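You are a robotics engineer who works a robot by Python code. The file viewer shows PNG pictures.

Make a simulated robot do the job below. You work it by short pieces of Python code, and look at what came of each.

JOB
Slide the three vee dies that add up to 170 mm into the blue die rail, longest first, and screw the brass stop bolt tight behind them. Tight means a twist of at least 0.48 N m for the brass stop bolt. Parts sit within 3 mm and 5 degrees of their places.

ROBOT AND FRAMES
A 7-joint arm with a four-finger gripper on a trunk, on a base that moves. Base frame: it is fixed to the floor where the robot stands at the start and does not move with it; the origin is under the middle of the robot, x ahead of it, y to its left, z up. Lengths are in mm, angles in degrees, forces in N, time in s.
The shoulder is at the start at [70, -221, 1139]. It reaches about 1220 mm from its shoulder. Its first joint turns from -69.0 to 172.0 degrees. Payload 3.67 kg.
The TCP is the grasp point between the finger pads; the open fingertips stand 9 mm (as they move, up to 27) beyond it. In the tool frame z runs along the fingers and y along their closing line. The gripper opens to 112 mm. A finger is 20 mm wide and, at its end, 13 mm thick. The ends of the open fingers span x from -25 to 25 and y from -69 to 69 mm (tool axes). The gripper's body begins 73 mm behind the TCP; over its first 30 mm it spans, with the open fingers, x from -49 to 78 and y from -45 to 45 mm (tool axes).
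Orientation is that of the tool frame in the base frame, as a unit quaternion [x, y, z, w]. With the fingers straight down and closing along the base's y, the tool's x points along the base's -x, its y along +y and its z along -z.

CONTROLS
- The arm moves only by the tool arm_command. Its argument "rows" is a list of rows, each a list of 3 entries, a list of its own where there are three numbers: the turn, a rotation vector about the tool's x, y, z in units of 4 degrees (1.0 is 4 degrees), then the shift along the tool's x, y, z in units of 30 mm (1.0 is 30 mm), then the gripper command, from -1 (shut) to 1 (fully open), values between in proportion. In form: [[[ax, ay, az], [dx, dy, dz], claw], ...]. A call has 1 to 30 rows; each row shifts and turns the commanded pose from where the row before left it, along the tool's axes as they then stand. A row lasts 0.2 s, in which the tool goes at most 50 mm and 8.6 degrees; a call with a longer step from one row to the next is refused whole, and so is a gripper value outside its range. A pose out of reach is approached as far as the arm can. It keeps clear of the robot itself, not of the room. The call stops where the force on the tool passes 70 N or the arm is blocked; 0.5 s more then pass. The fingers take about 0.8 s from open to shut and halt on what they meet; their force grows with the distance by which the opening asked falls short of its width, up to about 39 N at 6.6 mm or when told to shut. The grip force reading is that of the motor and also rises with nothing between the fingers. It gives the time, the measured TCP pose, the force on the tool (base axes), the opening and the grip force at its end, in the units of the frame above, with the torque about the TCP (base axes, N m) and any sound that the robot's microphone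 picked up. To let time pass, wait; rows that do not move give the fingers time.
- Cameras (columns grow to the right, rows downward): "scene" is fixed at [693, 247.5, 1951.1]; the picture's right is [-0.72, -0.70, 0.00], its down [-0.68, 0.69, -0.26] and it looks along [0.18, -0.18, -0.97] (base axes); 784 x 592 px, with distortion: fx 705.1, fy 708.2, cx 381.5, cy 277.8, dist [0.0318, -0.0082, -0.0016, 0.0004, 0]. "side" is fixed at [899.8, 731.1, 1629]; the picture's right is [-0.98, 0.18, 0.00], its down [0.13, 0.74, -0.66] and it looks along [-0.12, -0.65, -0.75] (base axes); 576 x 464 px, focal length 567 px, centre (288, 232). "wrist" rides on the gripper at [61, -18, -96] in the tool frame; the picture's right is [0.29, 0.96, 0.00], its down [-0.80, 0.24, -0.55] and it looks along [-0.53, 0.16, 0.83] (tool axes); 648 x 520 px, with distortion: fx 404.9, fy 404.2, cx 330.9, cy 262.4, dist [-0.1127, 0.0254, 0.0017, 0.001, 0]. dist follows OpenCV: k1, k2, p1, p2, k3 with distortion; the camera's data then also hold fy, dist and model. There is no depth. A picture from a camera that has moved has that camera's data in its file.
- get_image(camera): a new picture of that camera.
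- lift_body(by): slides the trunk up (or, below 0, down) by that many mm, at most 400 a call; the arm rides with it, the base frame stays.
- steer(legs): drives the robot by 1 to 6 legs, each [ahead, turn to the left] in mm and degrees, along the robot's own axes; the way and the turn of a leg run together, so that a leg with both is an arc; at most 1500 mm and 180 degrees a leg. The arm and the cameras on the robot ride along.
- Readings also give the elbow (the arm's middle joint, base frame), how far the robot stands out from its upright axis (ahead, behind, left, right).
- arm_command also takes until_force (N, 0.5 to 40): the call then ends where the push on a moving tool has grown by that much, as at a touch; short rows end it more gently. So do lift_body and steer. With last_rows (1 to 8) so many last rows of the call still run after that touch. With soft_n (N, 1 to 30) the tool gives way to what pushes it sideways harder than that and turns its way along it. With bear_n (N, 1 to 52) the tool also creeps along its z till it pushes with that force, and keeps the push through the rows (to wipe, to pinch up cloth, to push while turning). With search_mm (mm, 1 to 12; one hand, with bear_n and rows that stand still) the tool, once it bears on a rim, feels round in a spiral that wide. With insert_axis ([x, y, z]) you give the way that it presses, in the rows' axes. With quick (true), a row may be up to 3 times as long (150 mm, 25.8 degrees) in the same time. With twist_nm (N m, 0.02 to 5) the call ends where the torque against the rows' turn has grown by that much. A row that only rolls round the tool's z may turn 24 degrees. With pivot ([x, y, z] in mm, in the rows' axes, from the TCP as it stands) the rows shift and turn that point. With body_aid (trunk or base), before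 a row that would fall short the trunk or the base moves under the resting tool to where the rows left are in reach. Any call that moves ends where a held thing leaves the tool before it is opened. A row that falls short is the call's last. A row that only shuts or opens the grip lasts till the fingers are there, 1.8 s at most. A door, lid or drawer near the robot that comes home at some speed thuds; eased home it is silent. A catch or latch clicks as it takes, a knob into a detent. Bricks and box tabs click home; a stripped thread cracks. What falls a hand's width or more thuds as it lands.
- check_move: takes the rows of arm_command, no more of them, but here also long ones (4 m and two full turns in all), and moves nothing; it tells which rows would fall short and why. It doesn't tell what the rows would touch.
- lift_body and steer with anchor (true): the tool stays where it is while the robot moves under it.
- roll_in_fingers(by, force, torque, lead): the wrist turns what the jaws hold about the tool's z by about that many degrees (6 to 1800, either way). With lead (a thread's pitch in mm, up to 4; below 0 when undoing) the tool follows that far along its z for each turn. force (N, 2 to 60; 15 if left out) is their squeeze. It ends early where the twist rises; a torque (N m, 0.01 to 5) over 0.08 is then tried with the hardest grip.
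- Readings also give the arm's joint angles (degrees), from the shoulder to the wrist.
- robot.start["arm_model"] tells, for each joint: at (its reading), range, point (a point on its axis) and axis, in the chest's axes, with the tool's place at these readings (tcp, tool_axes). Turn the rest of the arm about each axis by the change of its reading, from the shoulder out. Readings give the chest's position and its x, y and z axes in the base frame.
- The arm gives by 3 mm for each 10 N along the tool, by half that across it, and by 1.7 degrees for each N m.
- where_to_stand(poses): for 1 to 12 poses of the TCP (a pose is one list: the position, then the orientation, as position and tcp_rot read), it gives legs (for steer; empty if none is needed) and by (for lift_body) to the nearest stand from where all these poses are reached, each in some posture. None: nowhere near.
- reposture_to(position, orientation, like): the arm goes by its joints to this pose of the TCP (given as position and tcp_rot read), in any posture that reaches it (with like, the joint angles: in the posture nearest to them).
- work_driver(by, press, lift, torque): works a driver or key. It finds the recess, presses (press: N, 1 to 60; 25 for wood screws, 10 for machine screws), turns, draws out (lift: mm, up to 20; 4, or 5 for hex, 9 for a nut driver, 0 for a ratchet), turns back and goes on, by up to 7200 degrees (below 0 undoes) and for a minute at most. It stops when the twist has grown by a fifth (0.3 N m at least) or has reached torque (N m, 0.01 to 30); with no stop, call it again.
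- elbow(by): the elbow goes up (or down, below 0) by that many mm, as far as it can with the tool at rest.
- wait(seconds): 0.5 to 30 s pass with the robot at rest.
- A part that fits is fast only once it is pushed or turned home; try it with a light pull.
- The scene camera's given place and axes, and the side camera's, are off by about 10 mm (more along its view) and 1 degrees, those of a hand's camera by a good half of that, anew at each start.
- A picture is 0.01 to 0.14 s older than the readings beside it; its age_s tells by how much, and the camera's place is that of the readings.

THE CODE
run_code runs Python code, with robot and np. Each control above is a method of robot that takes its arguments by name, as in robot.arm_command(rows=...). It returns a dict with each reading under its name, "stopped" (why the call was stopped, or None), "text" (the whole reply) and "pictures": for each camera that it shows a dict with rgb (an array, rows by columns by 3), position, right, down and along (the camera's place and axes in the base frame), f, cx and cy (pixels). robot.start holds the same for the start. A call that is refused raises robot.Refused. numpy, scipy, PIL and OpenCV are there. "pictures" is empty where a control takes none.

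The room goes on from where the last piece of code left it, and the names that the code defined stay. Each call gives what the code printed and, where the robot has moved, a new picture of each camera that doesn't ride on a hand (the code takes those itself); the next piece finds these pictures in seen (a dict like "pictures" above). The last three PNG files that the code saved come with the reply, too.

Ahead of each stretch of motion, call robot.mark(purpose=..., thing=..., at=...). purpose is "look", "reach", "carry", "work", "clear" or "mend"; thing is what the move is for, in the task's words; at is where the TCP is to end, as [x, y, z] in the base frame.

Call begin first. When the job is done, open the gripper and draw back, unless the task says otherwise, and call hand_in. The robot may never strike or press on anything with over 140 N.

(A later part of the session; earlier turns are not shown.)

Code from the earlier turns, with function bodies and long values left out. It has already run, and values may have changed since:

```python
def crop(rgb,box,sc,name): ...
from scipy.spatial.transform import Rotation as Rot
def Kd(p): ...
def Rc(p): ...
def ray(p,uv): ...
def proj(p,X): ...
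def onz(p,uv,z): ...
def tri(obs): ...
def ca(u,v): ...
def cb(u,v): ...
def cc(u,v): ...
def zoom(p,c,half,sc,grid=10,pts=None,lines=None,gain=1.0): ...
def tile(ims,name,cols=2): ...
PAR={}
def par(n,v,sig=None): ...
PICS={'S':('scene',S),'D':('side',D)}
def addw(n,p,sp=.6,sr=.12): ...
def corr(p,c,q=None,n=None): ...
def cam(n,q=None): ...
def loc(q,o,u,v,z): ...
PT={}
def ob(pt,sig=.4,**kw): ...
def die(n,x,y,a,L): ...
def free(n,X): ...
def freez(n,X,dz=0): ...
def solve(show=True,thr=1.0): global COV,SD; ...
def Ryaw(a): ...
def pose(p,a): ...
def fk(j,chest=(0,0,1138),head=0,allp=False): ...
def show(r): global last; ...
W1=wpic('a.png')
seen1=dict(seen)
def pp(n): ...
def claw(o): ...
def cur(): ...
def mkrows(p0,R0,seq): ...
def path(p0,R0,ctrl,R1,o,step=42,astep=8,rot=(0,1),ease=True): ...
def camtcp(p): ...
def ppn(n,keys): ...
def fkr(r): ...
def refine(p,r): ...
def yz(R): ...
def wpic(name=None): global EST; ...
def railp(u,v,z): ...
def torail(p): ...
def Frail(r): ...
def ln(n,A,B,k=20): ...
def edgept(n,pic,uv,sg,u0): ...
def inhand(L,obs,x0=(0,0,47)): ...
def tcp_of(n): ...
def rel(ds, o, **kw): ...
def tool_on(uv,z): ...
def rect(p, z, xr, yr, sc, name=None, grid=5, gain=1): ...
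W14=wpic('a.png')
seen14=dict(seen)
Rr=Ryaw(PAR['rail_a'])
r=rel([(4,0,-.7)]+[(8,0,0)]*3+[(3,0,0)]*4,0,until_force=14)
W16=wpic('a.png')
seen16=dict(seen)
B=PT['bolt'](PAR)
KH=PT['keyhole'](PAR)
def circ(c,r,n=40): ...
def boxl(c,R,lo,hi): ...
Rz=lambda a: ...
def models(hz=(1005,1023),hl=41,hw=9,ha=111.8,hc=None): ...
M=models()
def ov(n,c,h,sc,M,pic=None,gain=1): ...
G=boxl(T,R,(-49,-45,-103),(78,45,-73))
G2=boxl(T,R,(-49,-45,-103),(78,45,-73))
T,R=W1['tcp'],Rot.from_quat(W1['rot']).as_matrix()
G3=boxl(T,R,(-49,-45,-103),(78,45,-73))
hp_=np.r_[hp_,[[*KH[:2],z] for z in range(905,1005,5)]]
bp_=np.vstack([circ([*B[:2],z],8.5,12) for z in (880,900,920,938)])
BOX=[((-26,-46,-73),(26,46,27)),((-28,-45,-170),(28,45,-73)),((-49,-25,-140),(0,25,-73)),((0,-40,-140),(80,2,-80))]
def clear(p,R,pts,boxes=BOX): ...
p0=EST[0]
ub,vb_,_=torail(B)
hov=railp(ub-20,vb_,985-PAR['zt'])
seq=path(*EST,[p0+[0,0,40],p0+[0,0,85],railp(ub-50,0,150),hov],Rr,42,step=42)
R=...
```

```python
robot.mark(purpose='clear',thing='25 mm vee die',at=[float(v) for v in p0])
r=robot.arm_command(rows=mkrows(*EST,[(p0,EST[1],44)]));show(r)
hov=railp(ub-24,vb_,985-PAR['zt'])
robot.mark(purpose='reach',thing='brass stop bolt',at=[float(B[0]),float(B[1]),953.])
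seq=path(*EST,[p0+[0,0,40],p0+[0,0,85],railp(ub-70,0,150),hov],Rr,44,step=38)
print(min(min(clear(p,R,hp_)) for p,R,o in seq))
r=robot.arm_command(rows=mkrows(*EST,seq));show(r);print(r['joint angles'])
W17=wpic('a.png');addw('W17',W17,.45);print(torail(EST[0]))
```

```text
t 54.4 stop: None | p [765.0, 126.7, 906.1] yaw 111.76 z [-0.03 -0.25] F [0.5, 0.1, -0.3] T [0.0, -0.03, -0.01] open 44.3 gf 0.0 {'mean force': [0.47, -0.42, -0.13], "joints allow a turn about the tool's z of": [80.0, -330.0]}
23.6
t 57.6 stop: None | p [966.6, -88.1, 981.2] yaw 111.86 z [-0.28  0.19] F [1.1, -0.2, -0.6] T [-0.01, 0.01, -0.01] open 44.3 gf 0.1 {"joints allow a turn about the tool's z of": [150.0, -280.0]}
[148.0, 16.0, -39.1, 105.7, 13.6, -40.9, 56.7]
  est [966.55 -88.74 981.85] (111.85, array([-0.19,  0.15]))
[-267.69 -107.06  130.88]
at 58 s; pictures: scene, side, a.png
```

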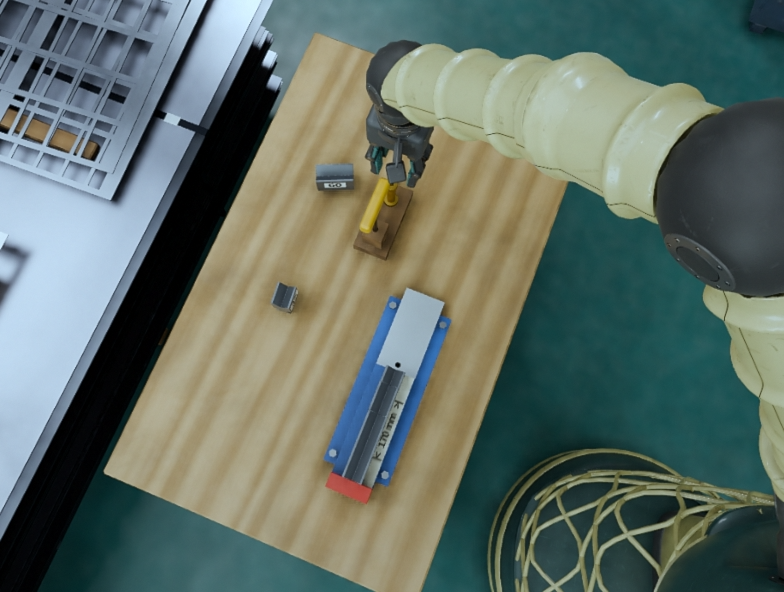

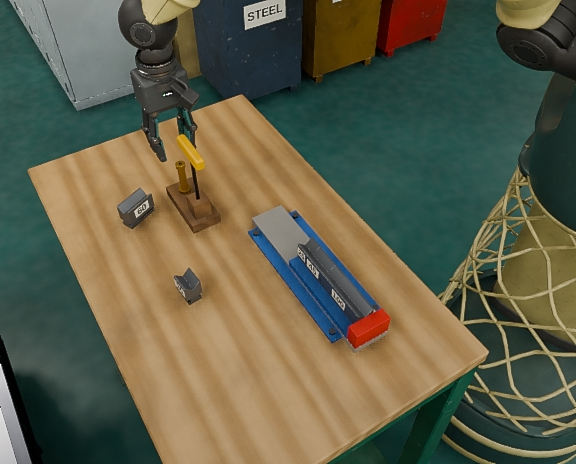

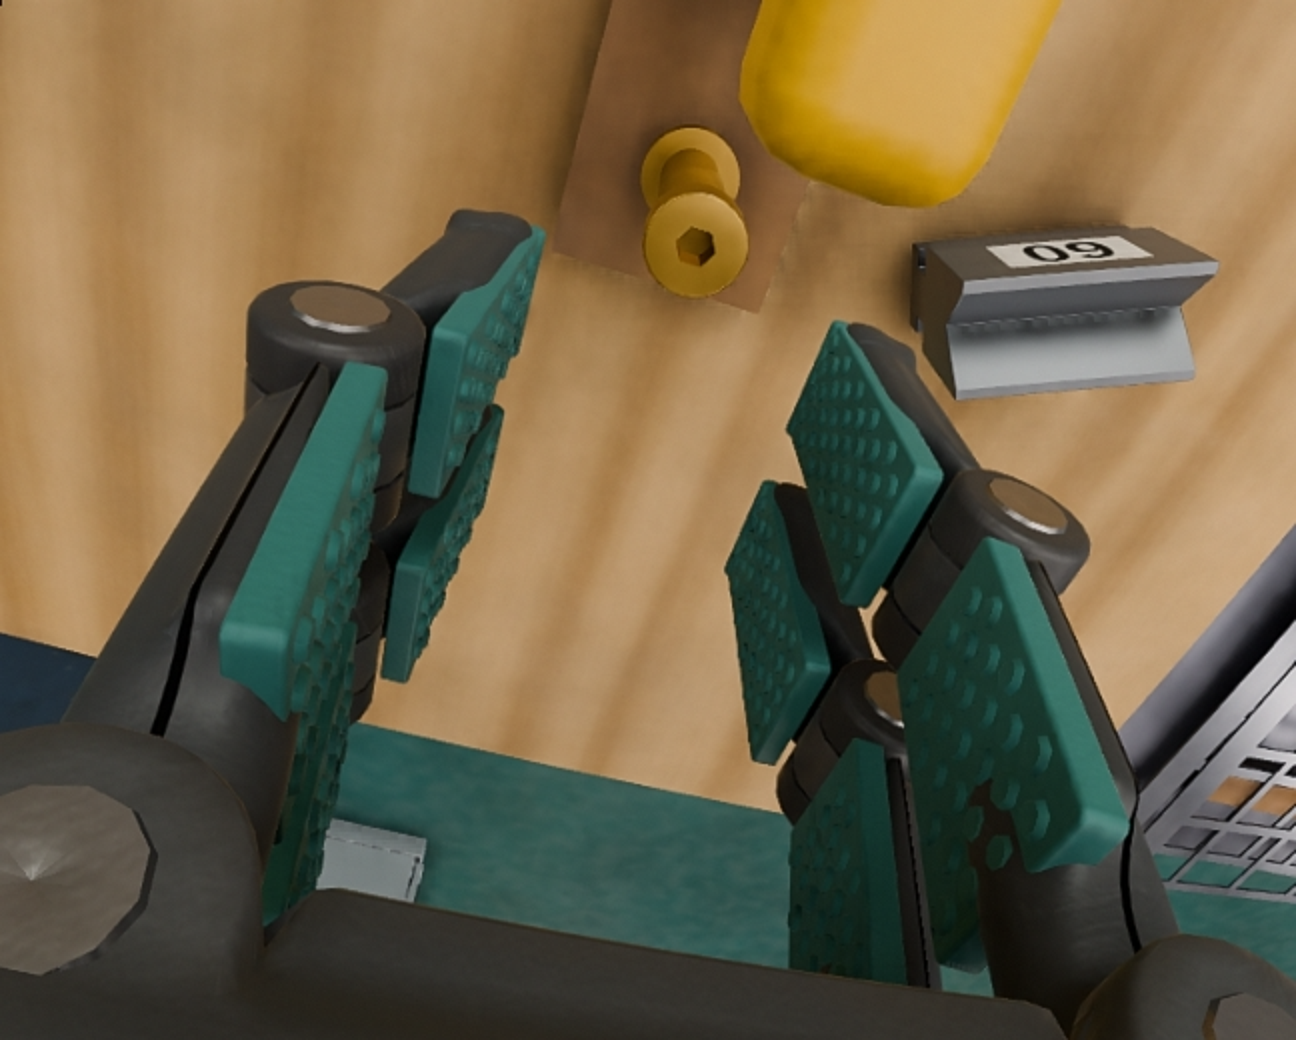

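```python
seen17=dict(seen)
M=models((1005,1021),40,8)
tile([ov('W17',(350,105),(45,50),8,M),zoom(W17,(350,105),(45,50),8)],'a.png')
tile([ov('W17',(450,60),(100,60),5,M)],'b.png',1)
T,R=W17['tcp'],Rot.from_quat(W17['rot']).as_matrix()
G=boxl(T,R,(-27,-42,-130),(27,42,-73))
tile([ov('D',(172,125),60,6,G,seen17['side'],1.6),ov('S',(395,165),60,6,G,seen17['scene'],1.6)],'c.png')
```

```text
at 58 s; pictures: a.png, b.png, c.png
```

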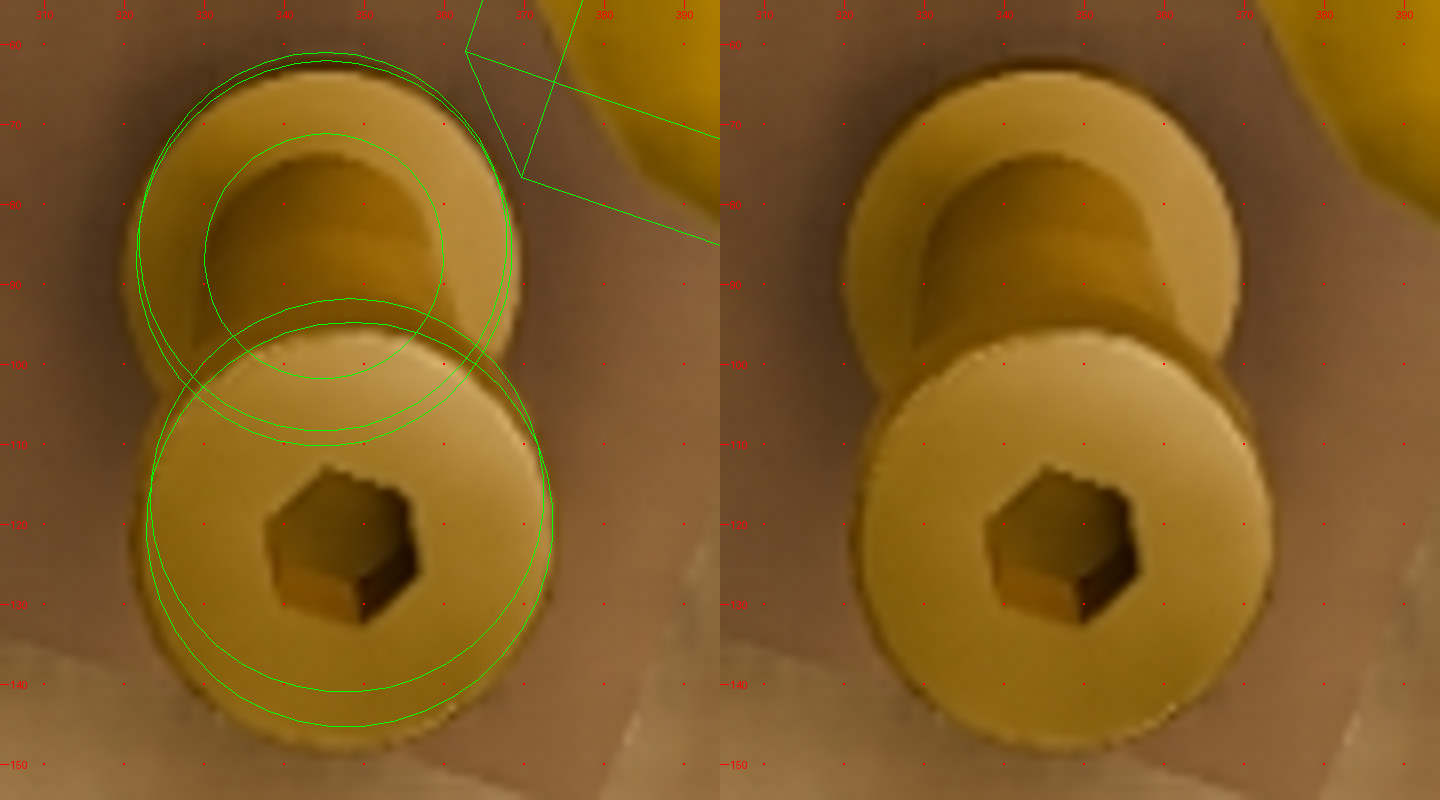

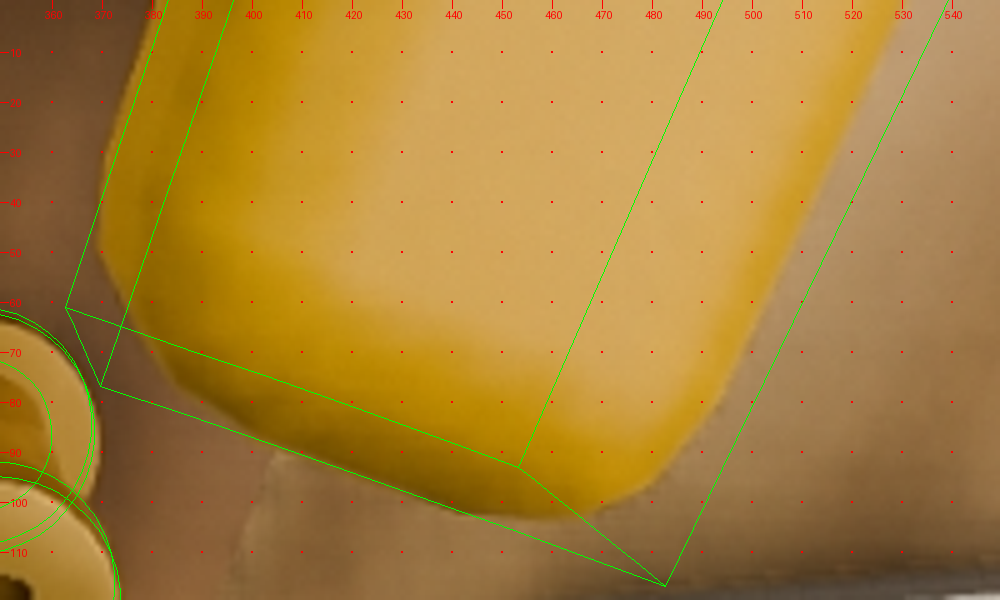

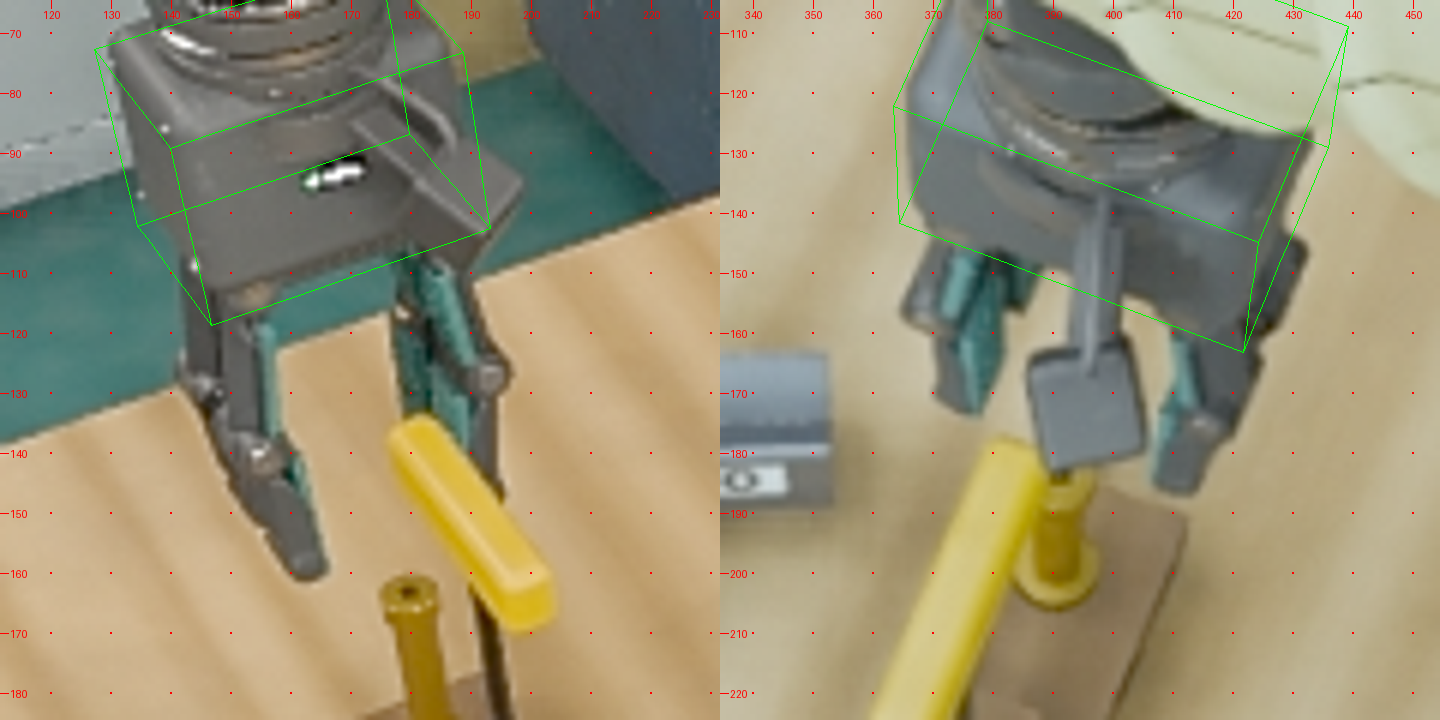

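```python
ob('bolt',W17=(347.3,122.6),sig=.5)
free('flange',(958,-64,876));ob('flange',W17=(344.8,88.2),W13=(591.5,196),sig=.7)
solve(False)
B=PT['bolt'](PAR);print(B,PT['flange'](PAR),PAR['zt'],PAR['hp'])
T,R=tcp_of('W17');print(T,yz(R),R.T@(B-T))
Rr=Ryaw(PAR['rail_a']);g=B+[0,0,15.5]
E=(T,Rot.from_matrix(R))
seq=path(*E,[g],Rr,36,step=10,ease=False)
r=robot.arm_command(rows=mkrows(*E,seq),until_force=4);show(r);print(g)
W18=wpic('a.png');print(EST[1].inv().apply(B-EST[0]))
```

```text
rms px 0.29
   d25pp D [ 0.97 -0.74]
   fa T [-0.37 -1.01]
   fd2 T [ 0.81 -1.16]
   hole W4 [-0.32  0.97]
   lipAb W4 [ 0.22 -1.05]
[958.08 -64.82 937.72] [957.78 -64.52 877.98] 851.108195450445 11.488997300781264
[966.75 -88.48 981.85] (111.91, array([-0.17,  0.22])) [24.99  0.85 44.25]
t 59.6 stop: None | p [957.9, -62.8, 955.4] yaw 111.86 z [-0.28  0.19] F [-0.3, 0.2, -0.1] T [0.01, -0.01, -0.02] open 36.4 gf 0.0 {"joints allow a turn about the tool's z of": [150.0, -290.0]}
[958.08 -64.82 953.22]
  est [957.78 -63.13 954.76] (111.79, array([-0.19,  0.18]))
[-1.75 -0.31 17.04]
at 60 s; pictures: scene, side, a.png
```

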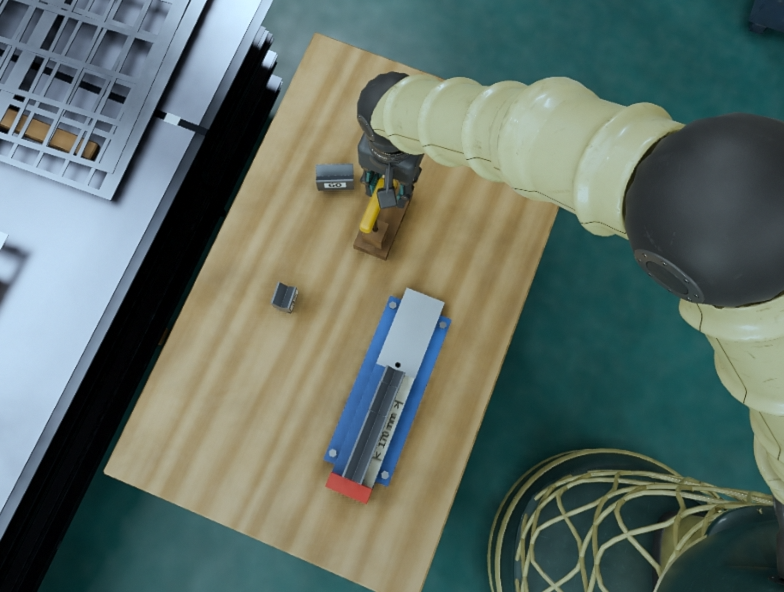

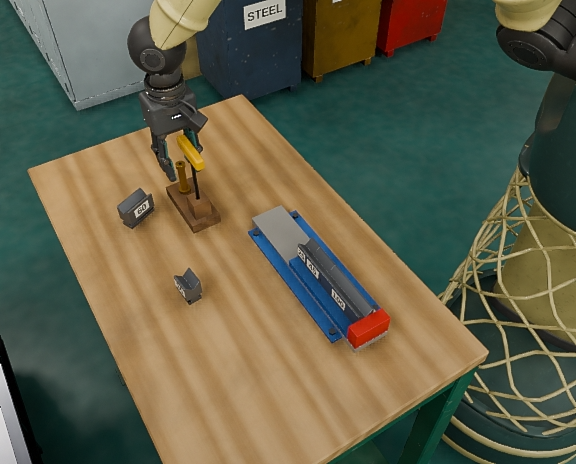

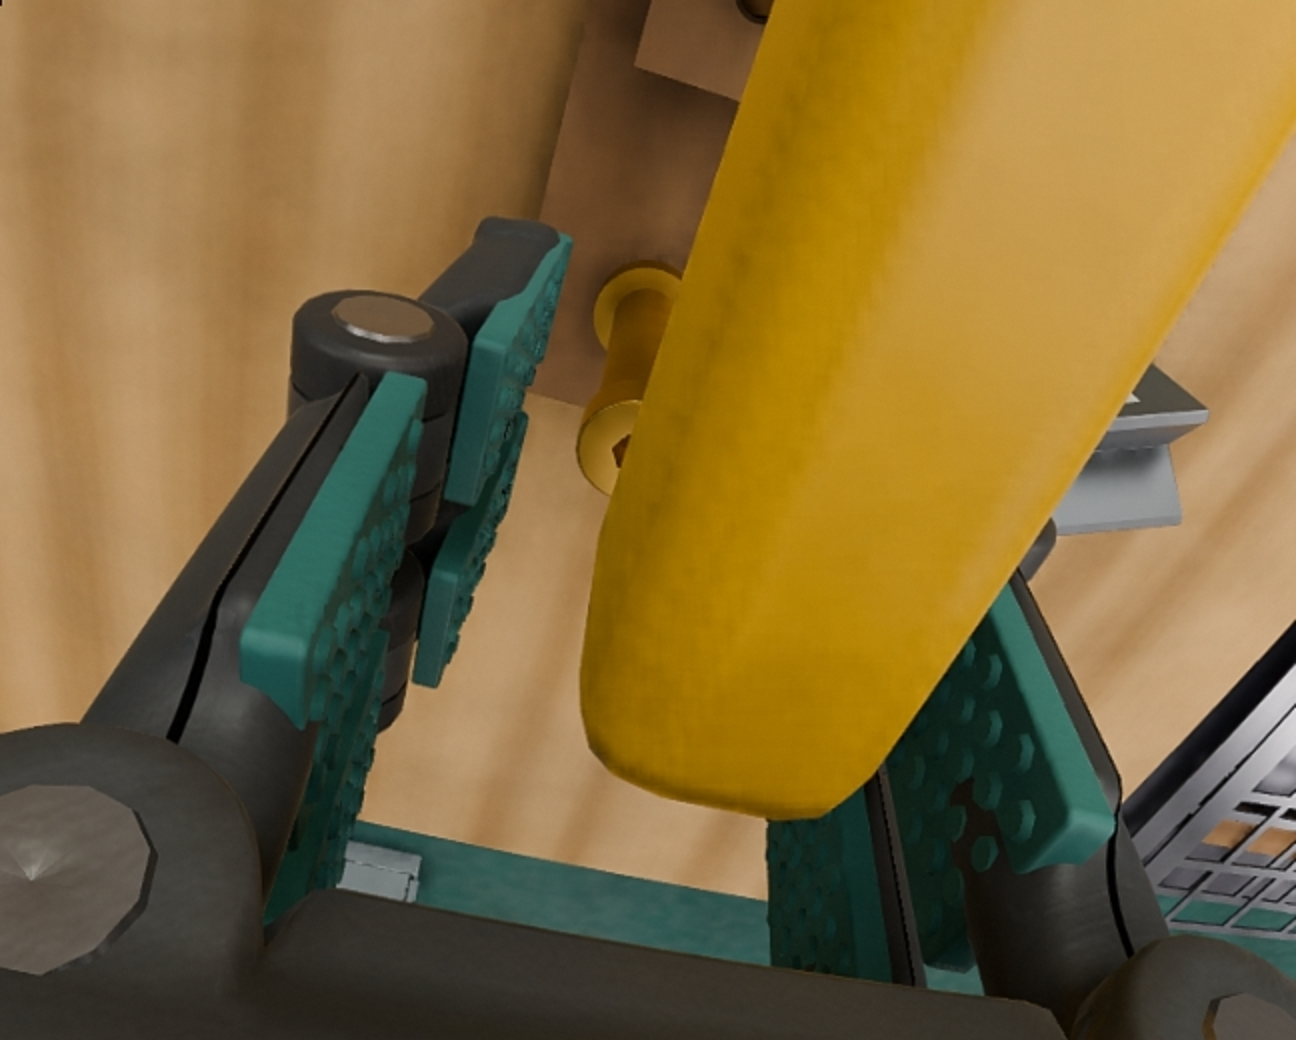

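```python
def boltm(x,y,z,tx=0,ty=0):
    c=lambda d:[x+tx*d,y+ty*d,z+d]
    return [circ(c(0),8.3),circ(c(.7),9),circ(c(6),9),circ(c(60),6.5),circ(c(60),11.4),circ(c(66),11.4)]
tile([ov('T',(320,190),(45,70),7,boltm(0,0,16.5),W18,1.5),ov('T',(320,190),(45,70),7,boltm(-1.7,-.3,17),W18,1.5)],'a.png')
```

```text
at 60 s; pictures: a.png
```

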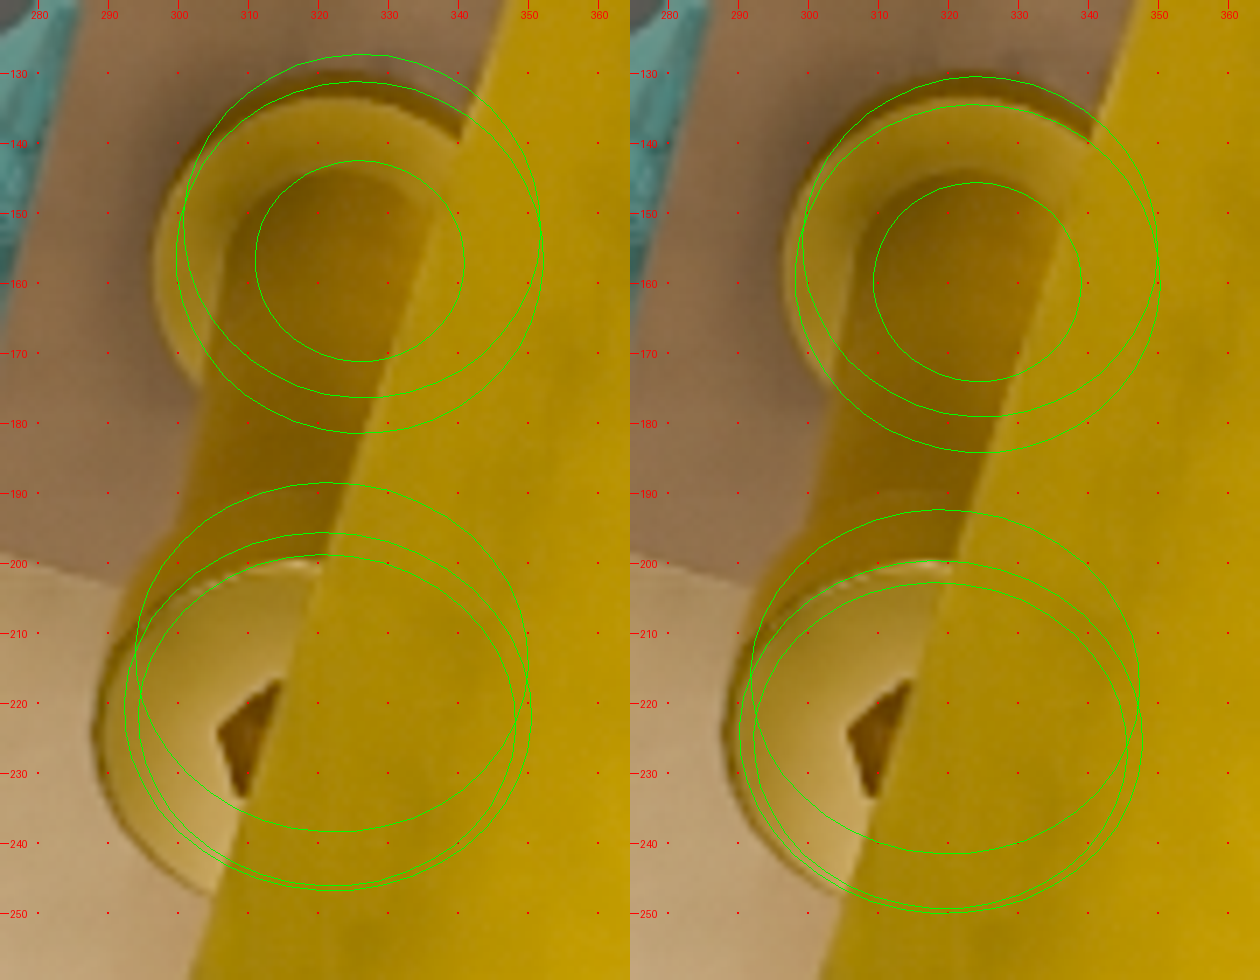

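```python
def trow(d=(0,0,0),a=(0,0,0),o=0): return [[v/4 for v in a],[v/30 for v in d],claw(o)]
r=robot.arm_command(rows=[trow((-.9,-.7,1.2),o=24),trow(o=0)]);show(r)
W19=wpic('a.png');print(EST[1].inv().apply(B-EST[0]))
tile([ov('T',(320,190),(45,70),7,boltm(0,0,16),W19,1.5)],'b.png',1)
```

```text
t 60.9 stop: None | p [957.0, -63.4, 952.7] yaw 111.86 z [-0.28  0.19] F [-0.1, 0.2, 0.7] T [0.0, 0.06, 0.04] open 15.6 gf 39.2 {"joints allow a turn about the tool's z of": [150.0, -290.0]}
  est [957.35 -63.5  953.  ] (111.88, array([-0.18,  0.21]))
[-1.56  0.21 15.27]
at 61 s; pictures: scene, side, a.png, b.png
```

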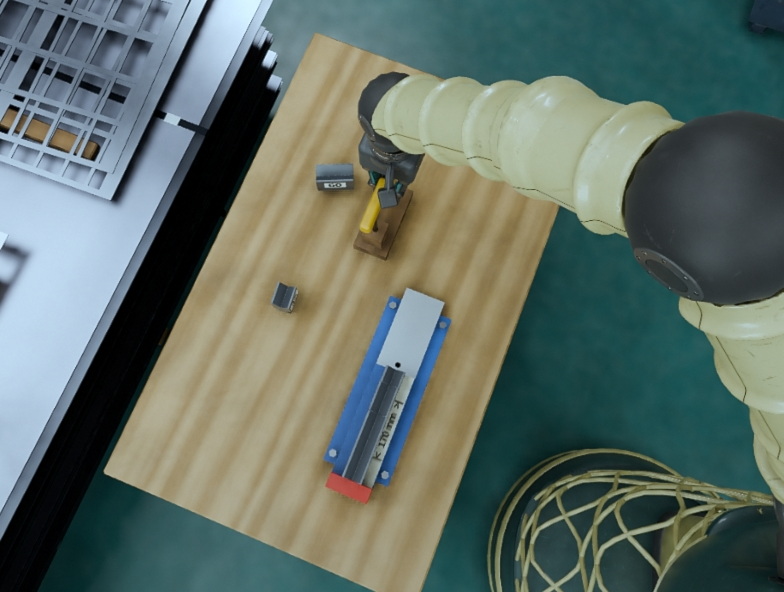

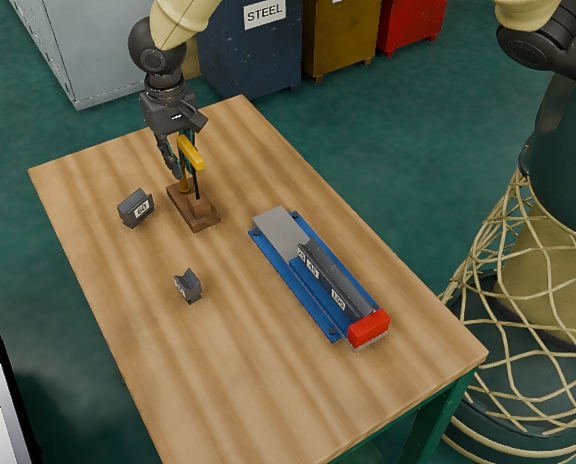

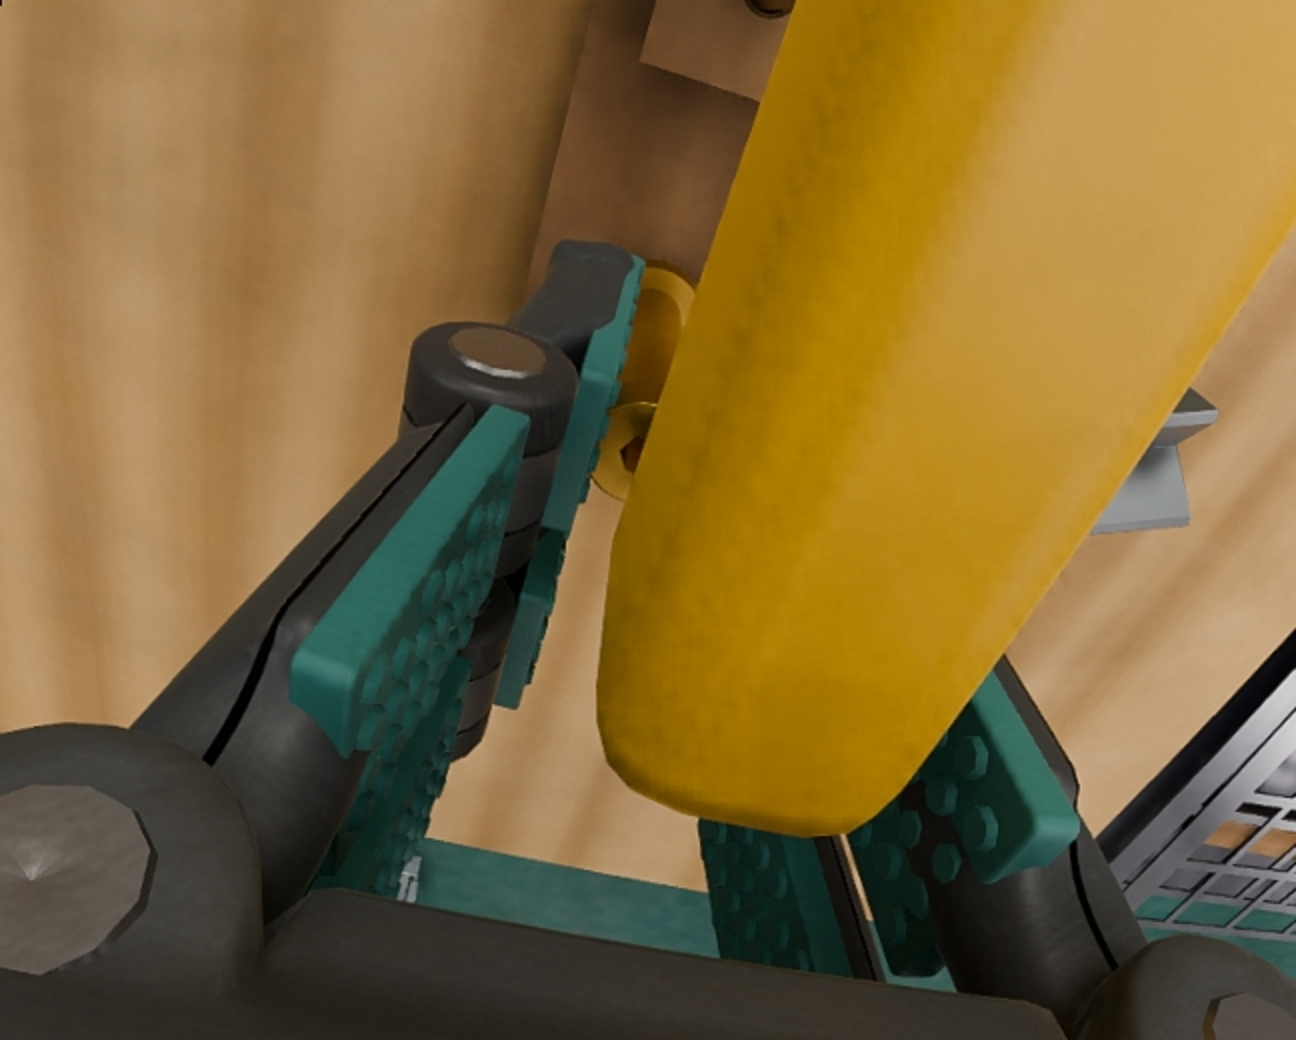

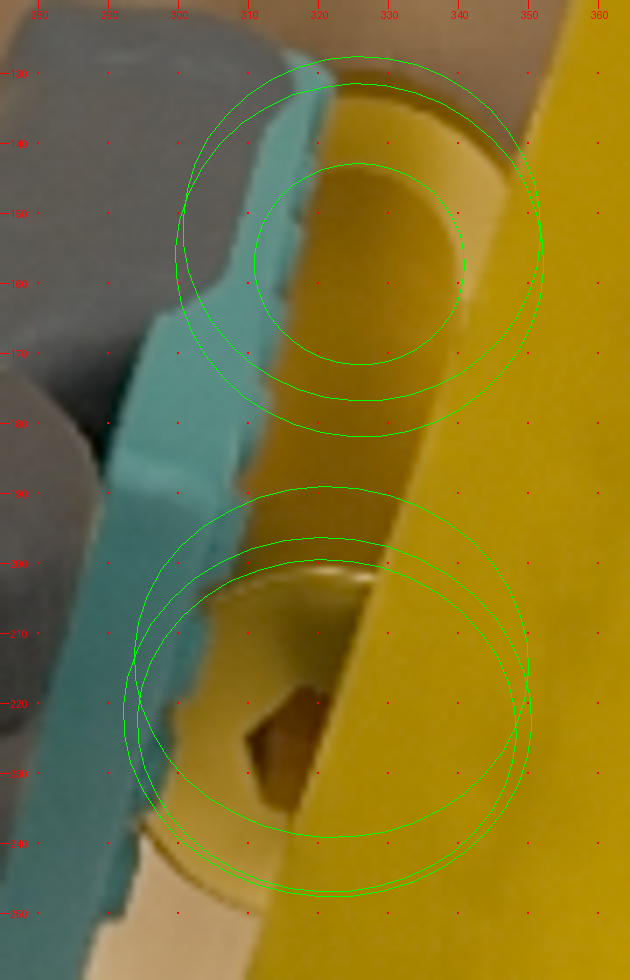

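```python
robot.mark(purpose='carry',thing='brass stop bolt',at=[float(v) for v in railp(0,0,105)])
p1=EST[0]+[0,0,23]
t=railp(-6,0,PAR['hp']+82+30);Rb=Ryaw(PAR['rail_a']+90)
seq=path(p1,EST[1],[railp(ub-42,vb_,140),railp(ub-45,0,150),railp(-60,0,140),t],Rb,0,step=34,astep=8.2,rot=(.36,1))
print(len(seq),[min(clear(p,R,hp_,[((-26,-36,-73),(26,36,27))]+BOX[1:])) for p,R,o in seq])
ck=robot.check_move(rows=mkrows(*EST,[(p1,EST[1],0)]+seq))['text'];print(ck);assert ck.startswith('every')
r=rel([(0,0,5),(-.2,0,9),(-.3,0,9)],0,until_force=6)
W20=wpic('a.png')
assert not r['stopped']
```

```text
19 [8.8, 27.2, 38.6, 43.0, 48.2, 51.5, 54.4, 60.6, 57.7, 56.7, 56.1, 56.1, 60.7, 68.3, 77.4, 82.1, 92.8, 109.1, 115.0]
every row is in reach
t 62.3 stop: None | p [959.7, -63.2, 975.3] yaw 111.86 z [-0.28  0.19] F [-0.8, 0.1, -1.0] T [0.02, 0.03, -0.03] open 15.6 gf 39.3 {"joints allow a turn about the tool's z of": [150.0, -290.0]}
  Frail [ 0.39  0.71 -1.  ]
  est [959.35 -64.1  975.91] (111.87, array([-0.24,  0.22]))
at 62 s; pictures: scene, side, a.png
```

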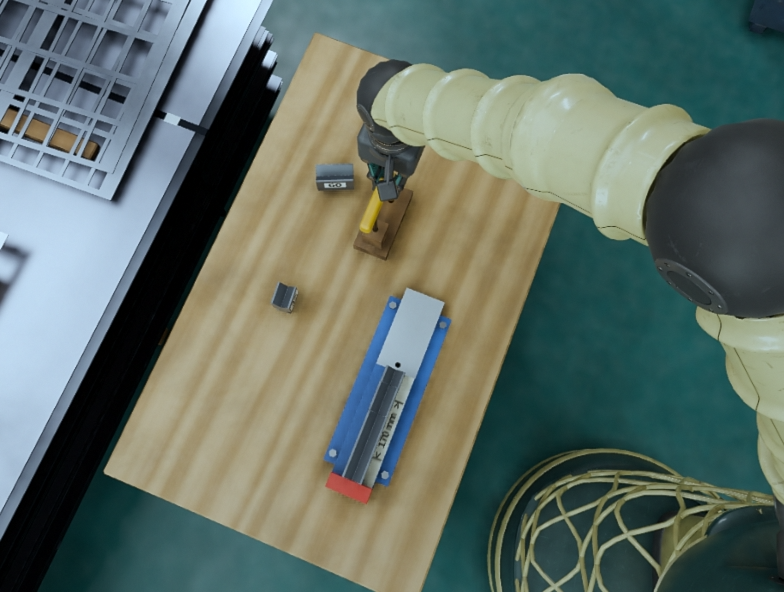

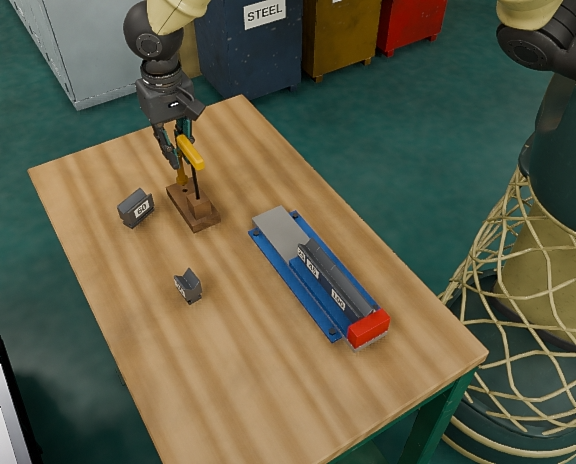

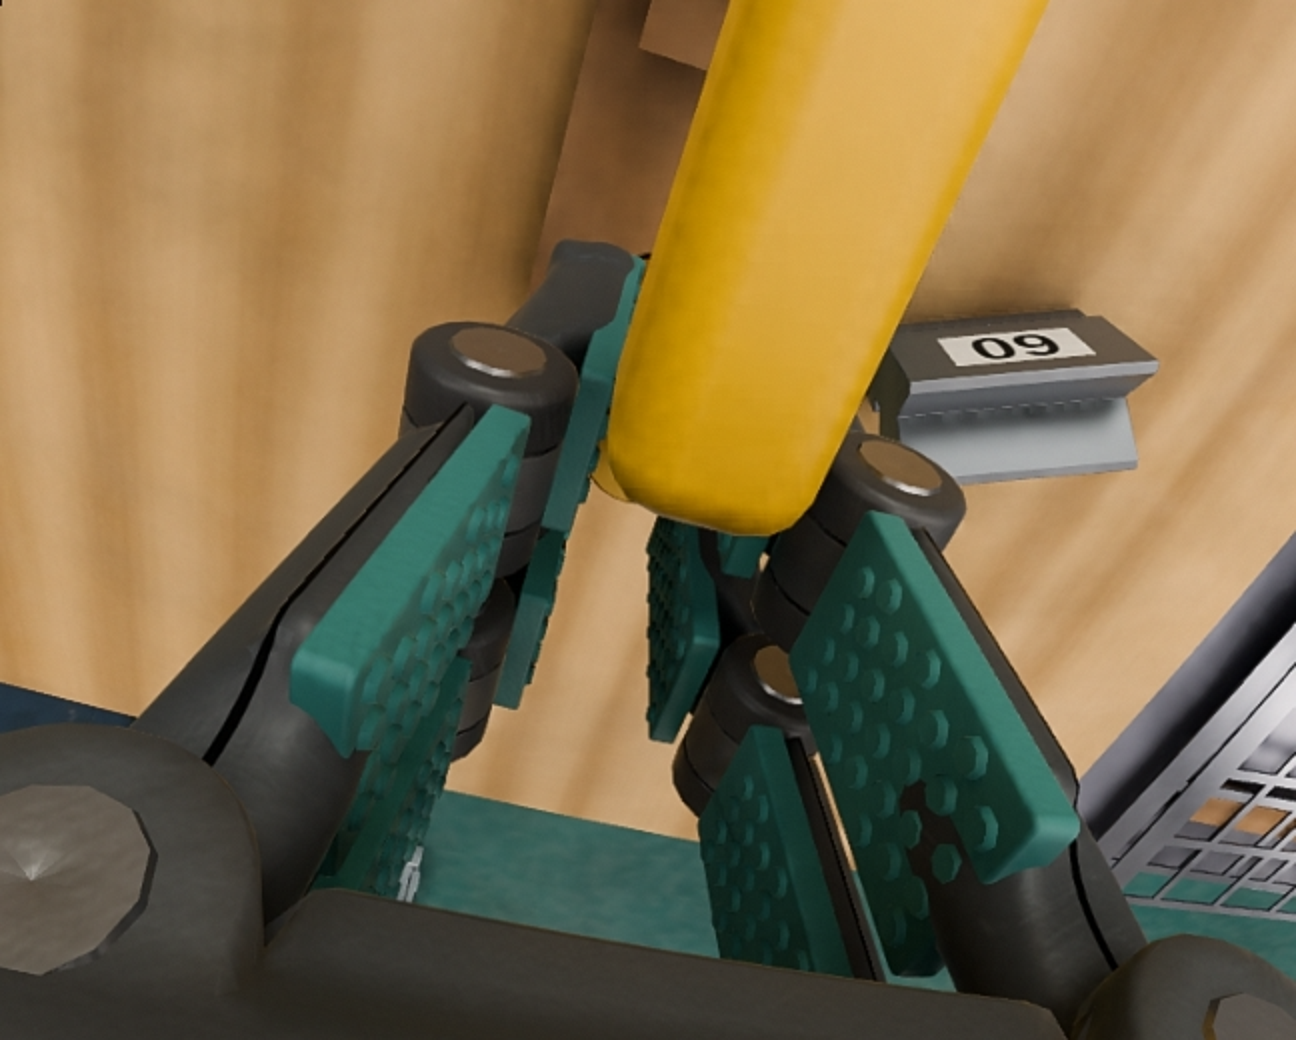

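```python
seen20=dict(seen)
seq=path(*EST,[railp(ub-42,vb_,140),railp(ub-45,0,150),railp(-60,0,140),t],Rb,0,step=34,astep=8.2,rot=(.36,1))
r=robot.arm_command(rows=mkrows(*EST,seq));show(r);print(r['joint angles'])
W21=wpic('a.png');addw('W21',W21,.45);print(torail(EST[0]))
sd=robot.get_image(camera='side')['pictures']['side']
tile([zoom(seen20['side'],(185,175),30,9,gain=1.4),zoom(sd,(300,235),30,9,gain=1.4)],'b.png')
```

```text
t 66.6 stop: None | p [768.8, 116.0, 972.6] yaw -158.21 z [ 0.18 -0.32] F [0.7, 0.1, -0.5] T [0.02, 0.03, 0.01] open 15.6 gf 38.4 {"joints allow a turn about the tool's z of": [140.0, -240.0]}
[158.2, 12.0, -11.7, 127.9, -14.6, -28.8, 15.5]
  est [768.31 115.93 972.86] (-158.16, array([ 0.22, -0.36]))
[ -3.95   0.79 121.75]
at 67 s; pictures: scene, side, a.png, b.png
```

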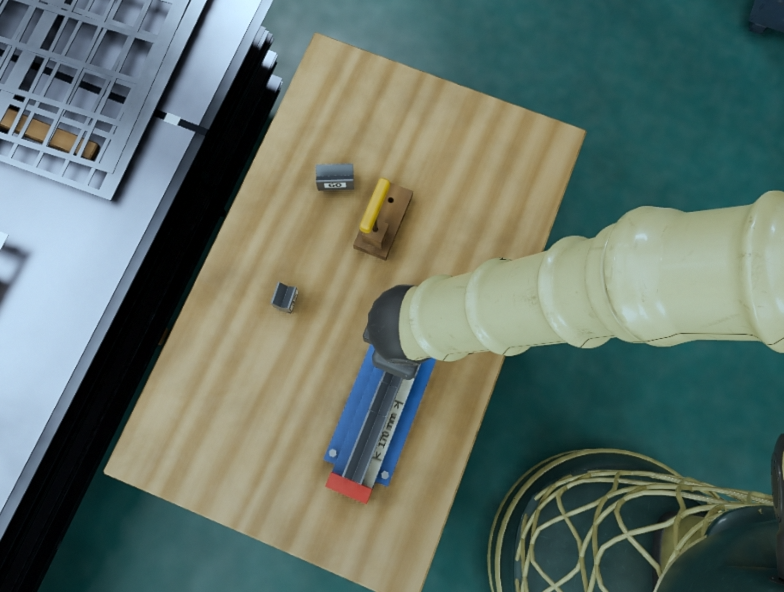

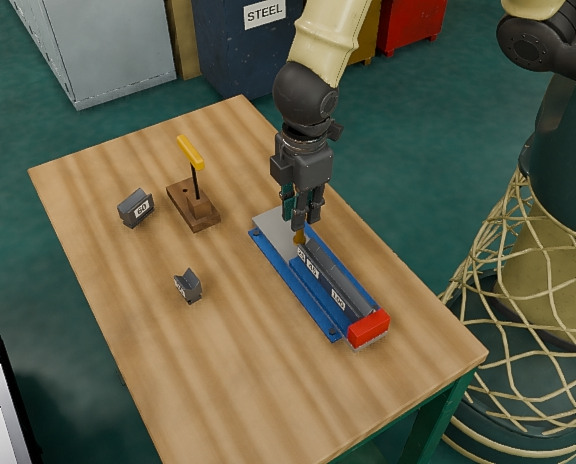

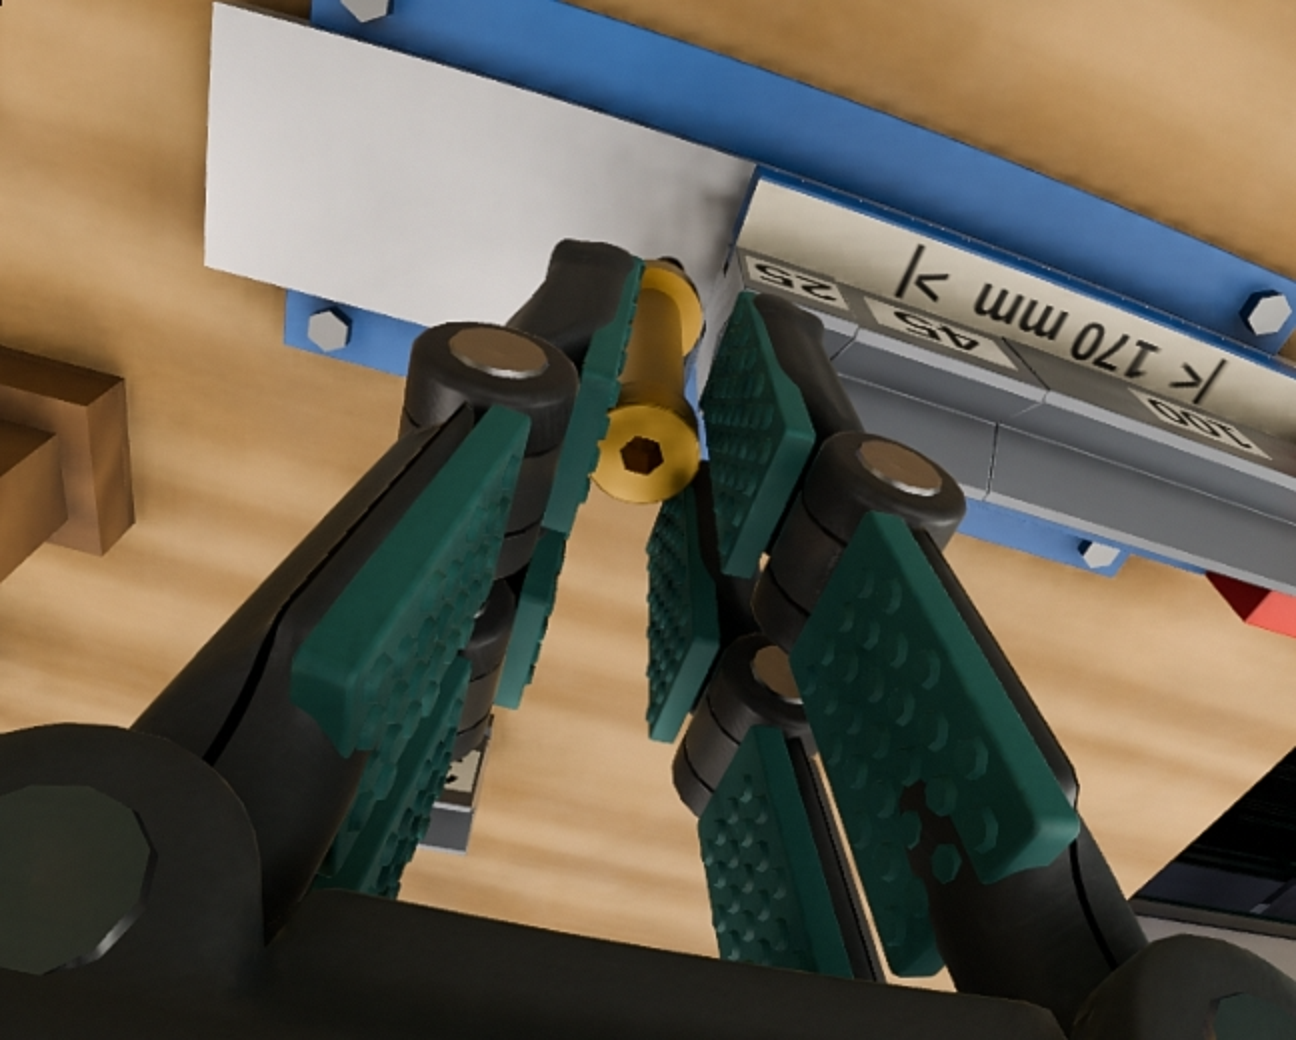

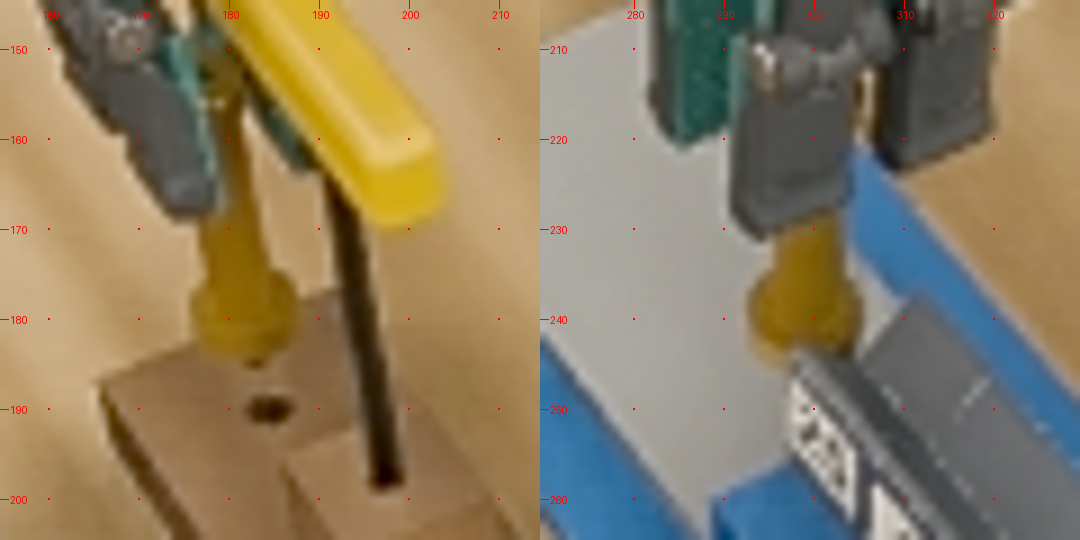

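```python
PT['lipBb']=lambda q:loc(q,'rail',q['ul'],q['Wp']/2,q['hp'])
ks=['plateA','plateB','b1A','b2B','lipB','hole','lipBb']
tile([zoom(W21,c,22,9,pts=ppn('W21',ks)) for c in ppn('W21',ks[:6])],'a.png',3)
tile([ov('T',(325,190),(45,70),7,boltm(0,0,16),W21,1.3),zoom(W21,(325,190),(45,70),7,gain=1.3)],'b.png')
for L in (81,86,91,96): print(L,proj(cam('D'),W20['tcp']+[0,0,-L]))
```

```text
81 [[181.98 180.77]]
86 [[182.34 182.71]]
91 [[182.7  184.63]]
96 [[183.06 186.54]]
at 67 s; pictures: a.png, b.png
```

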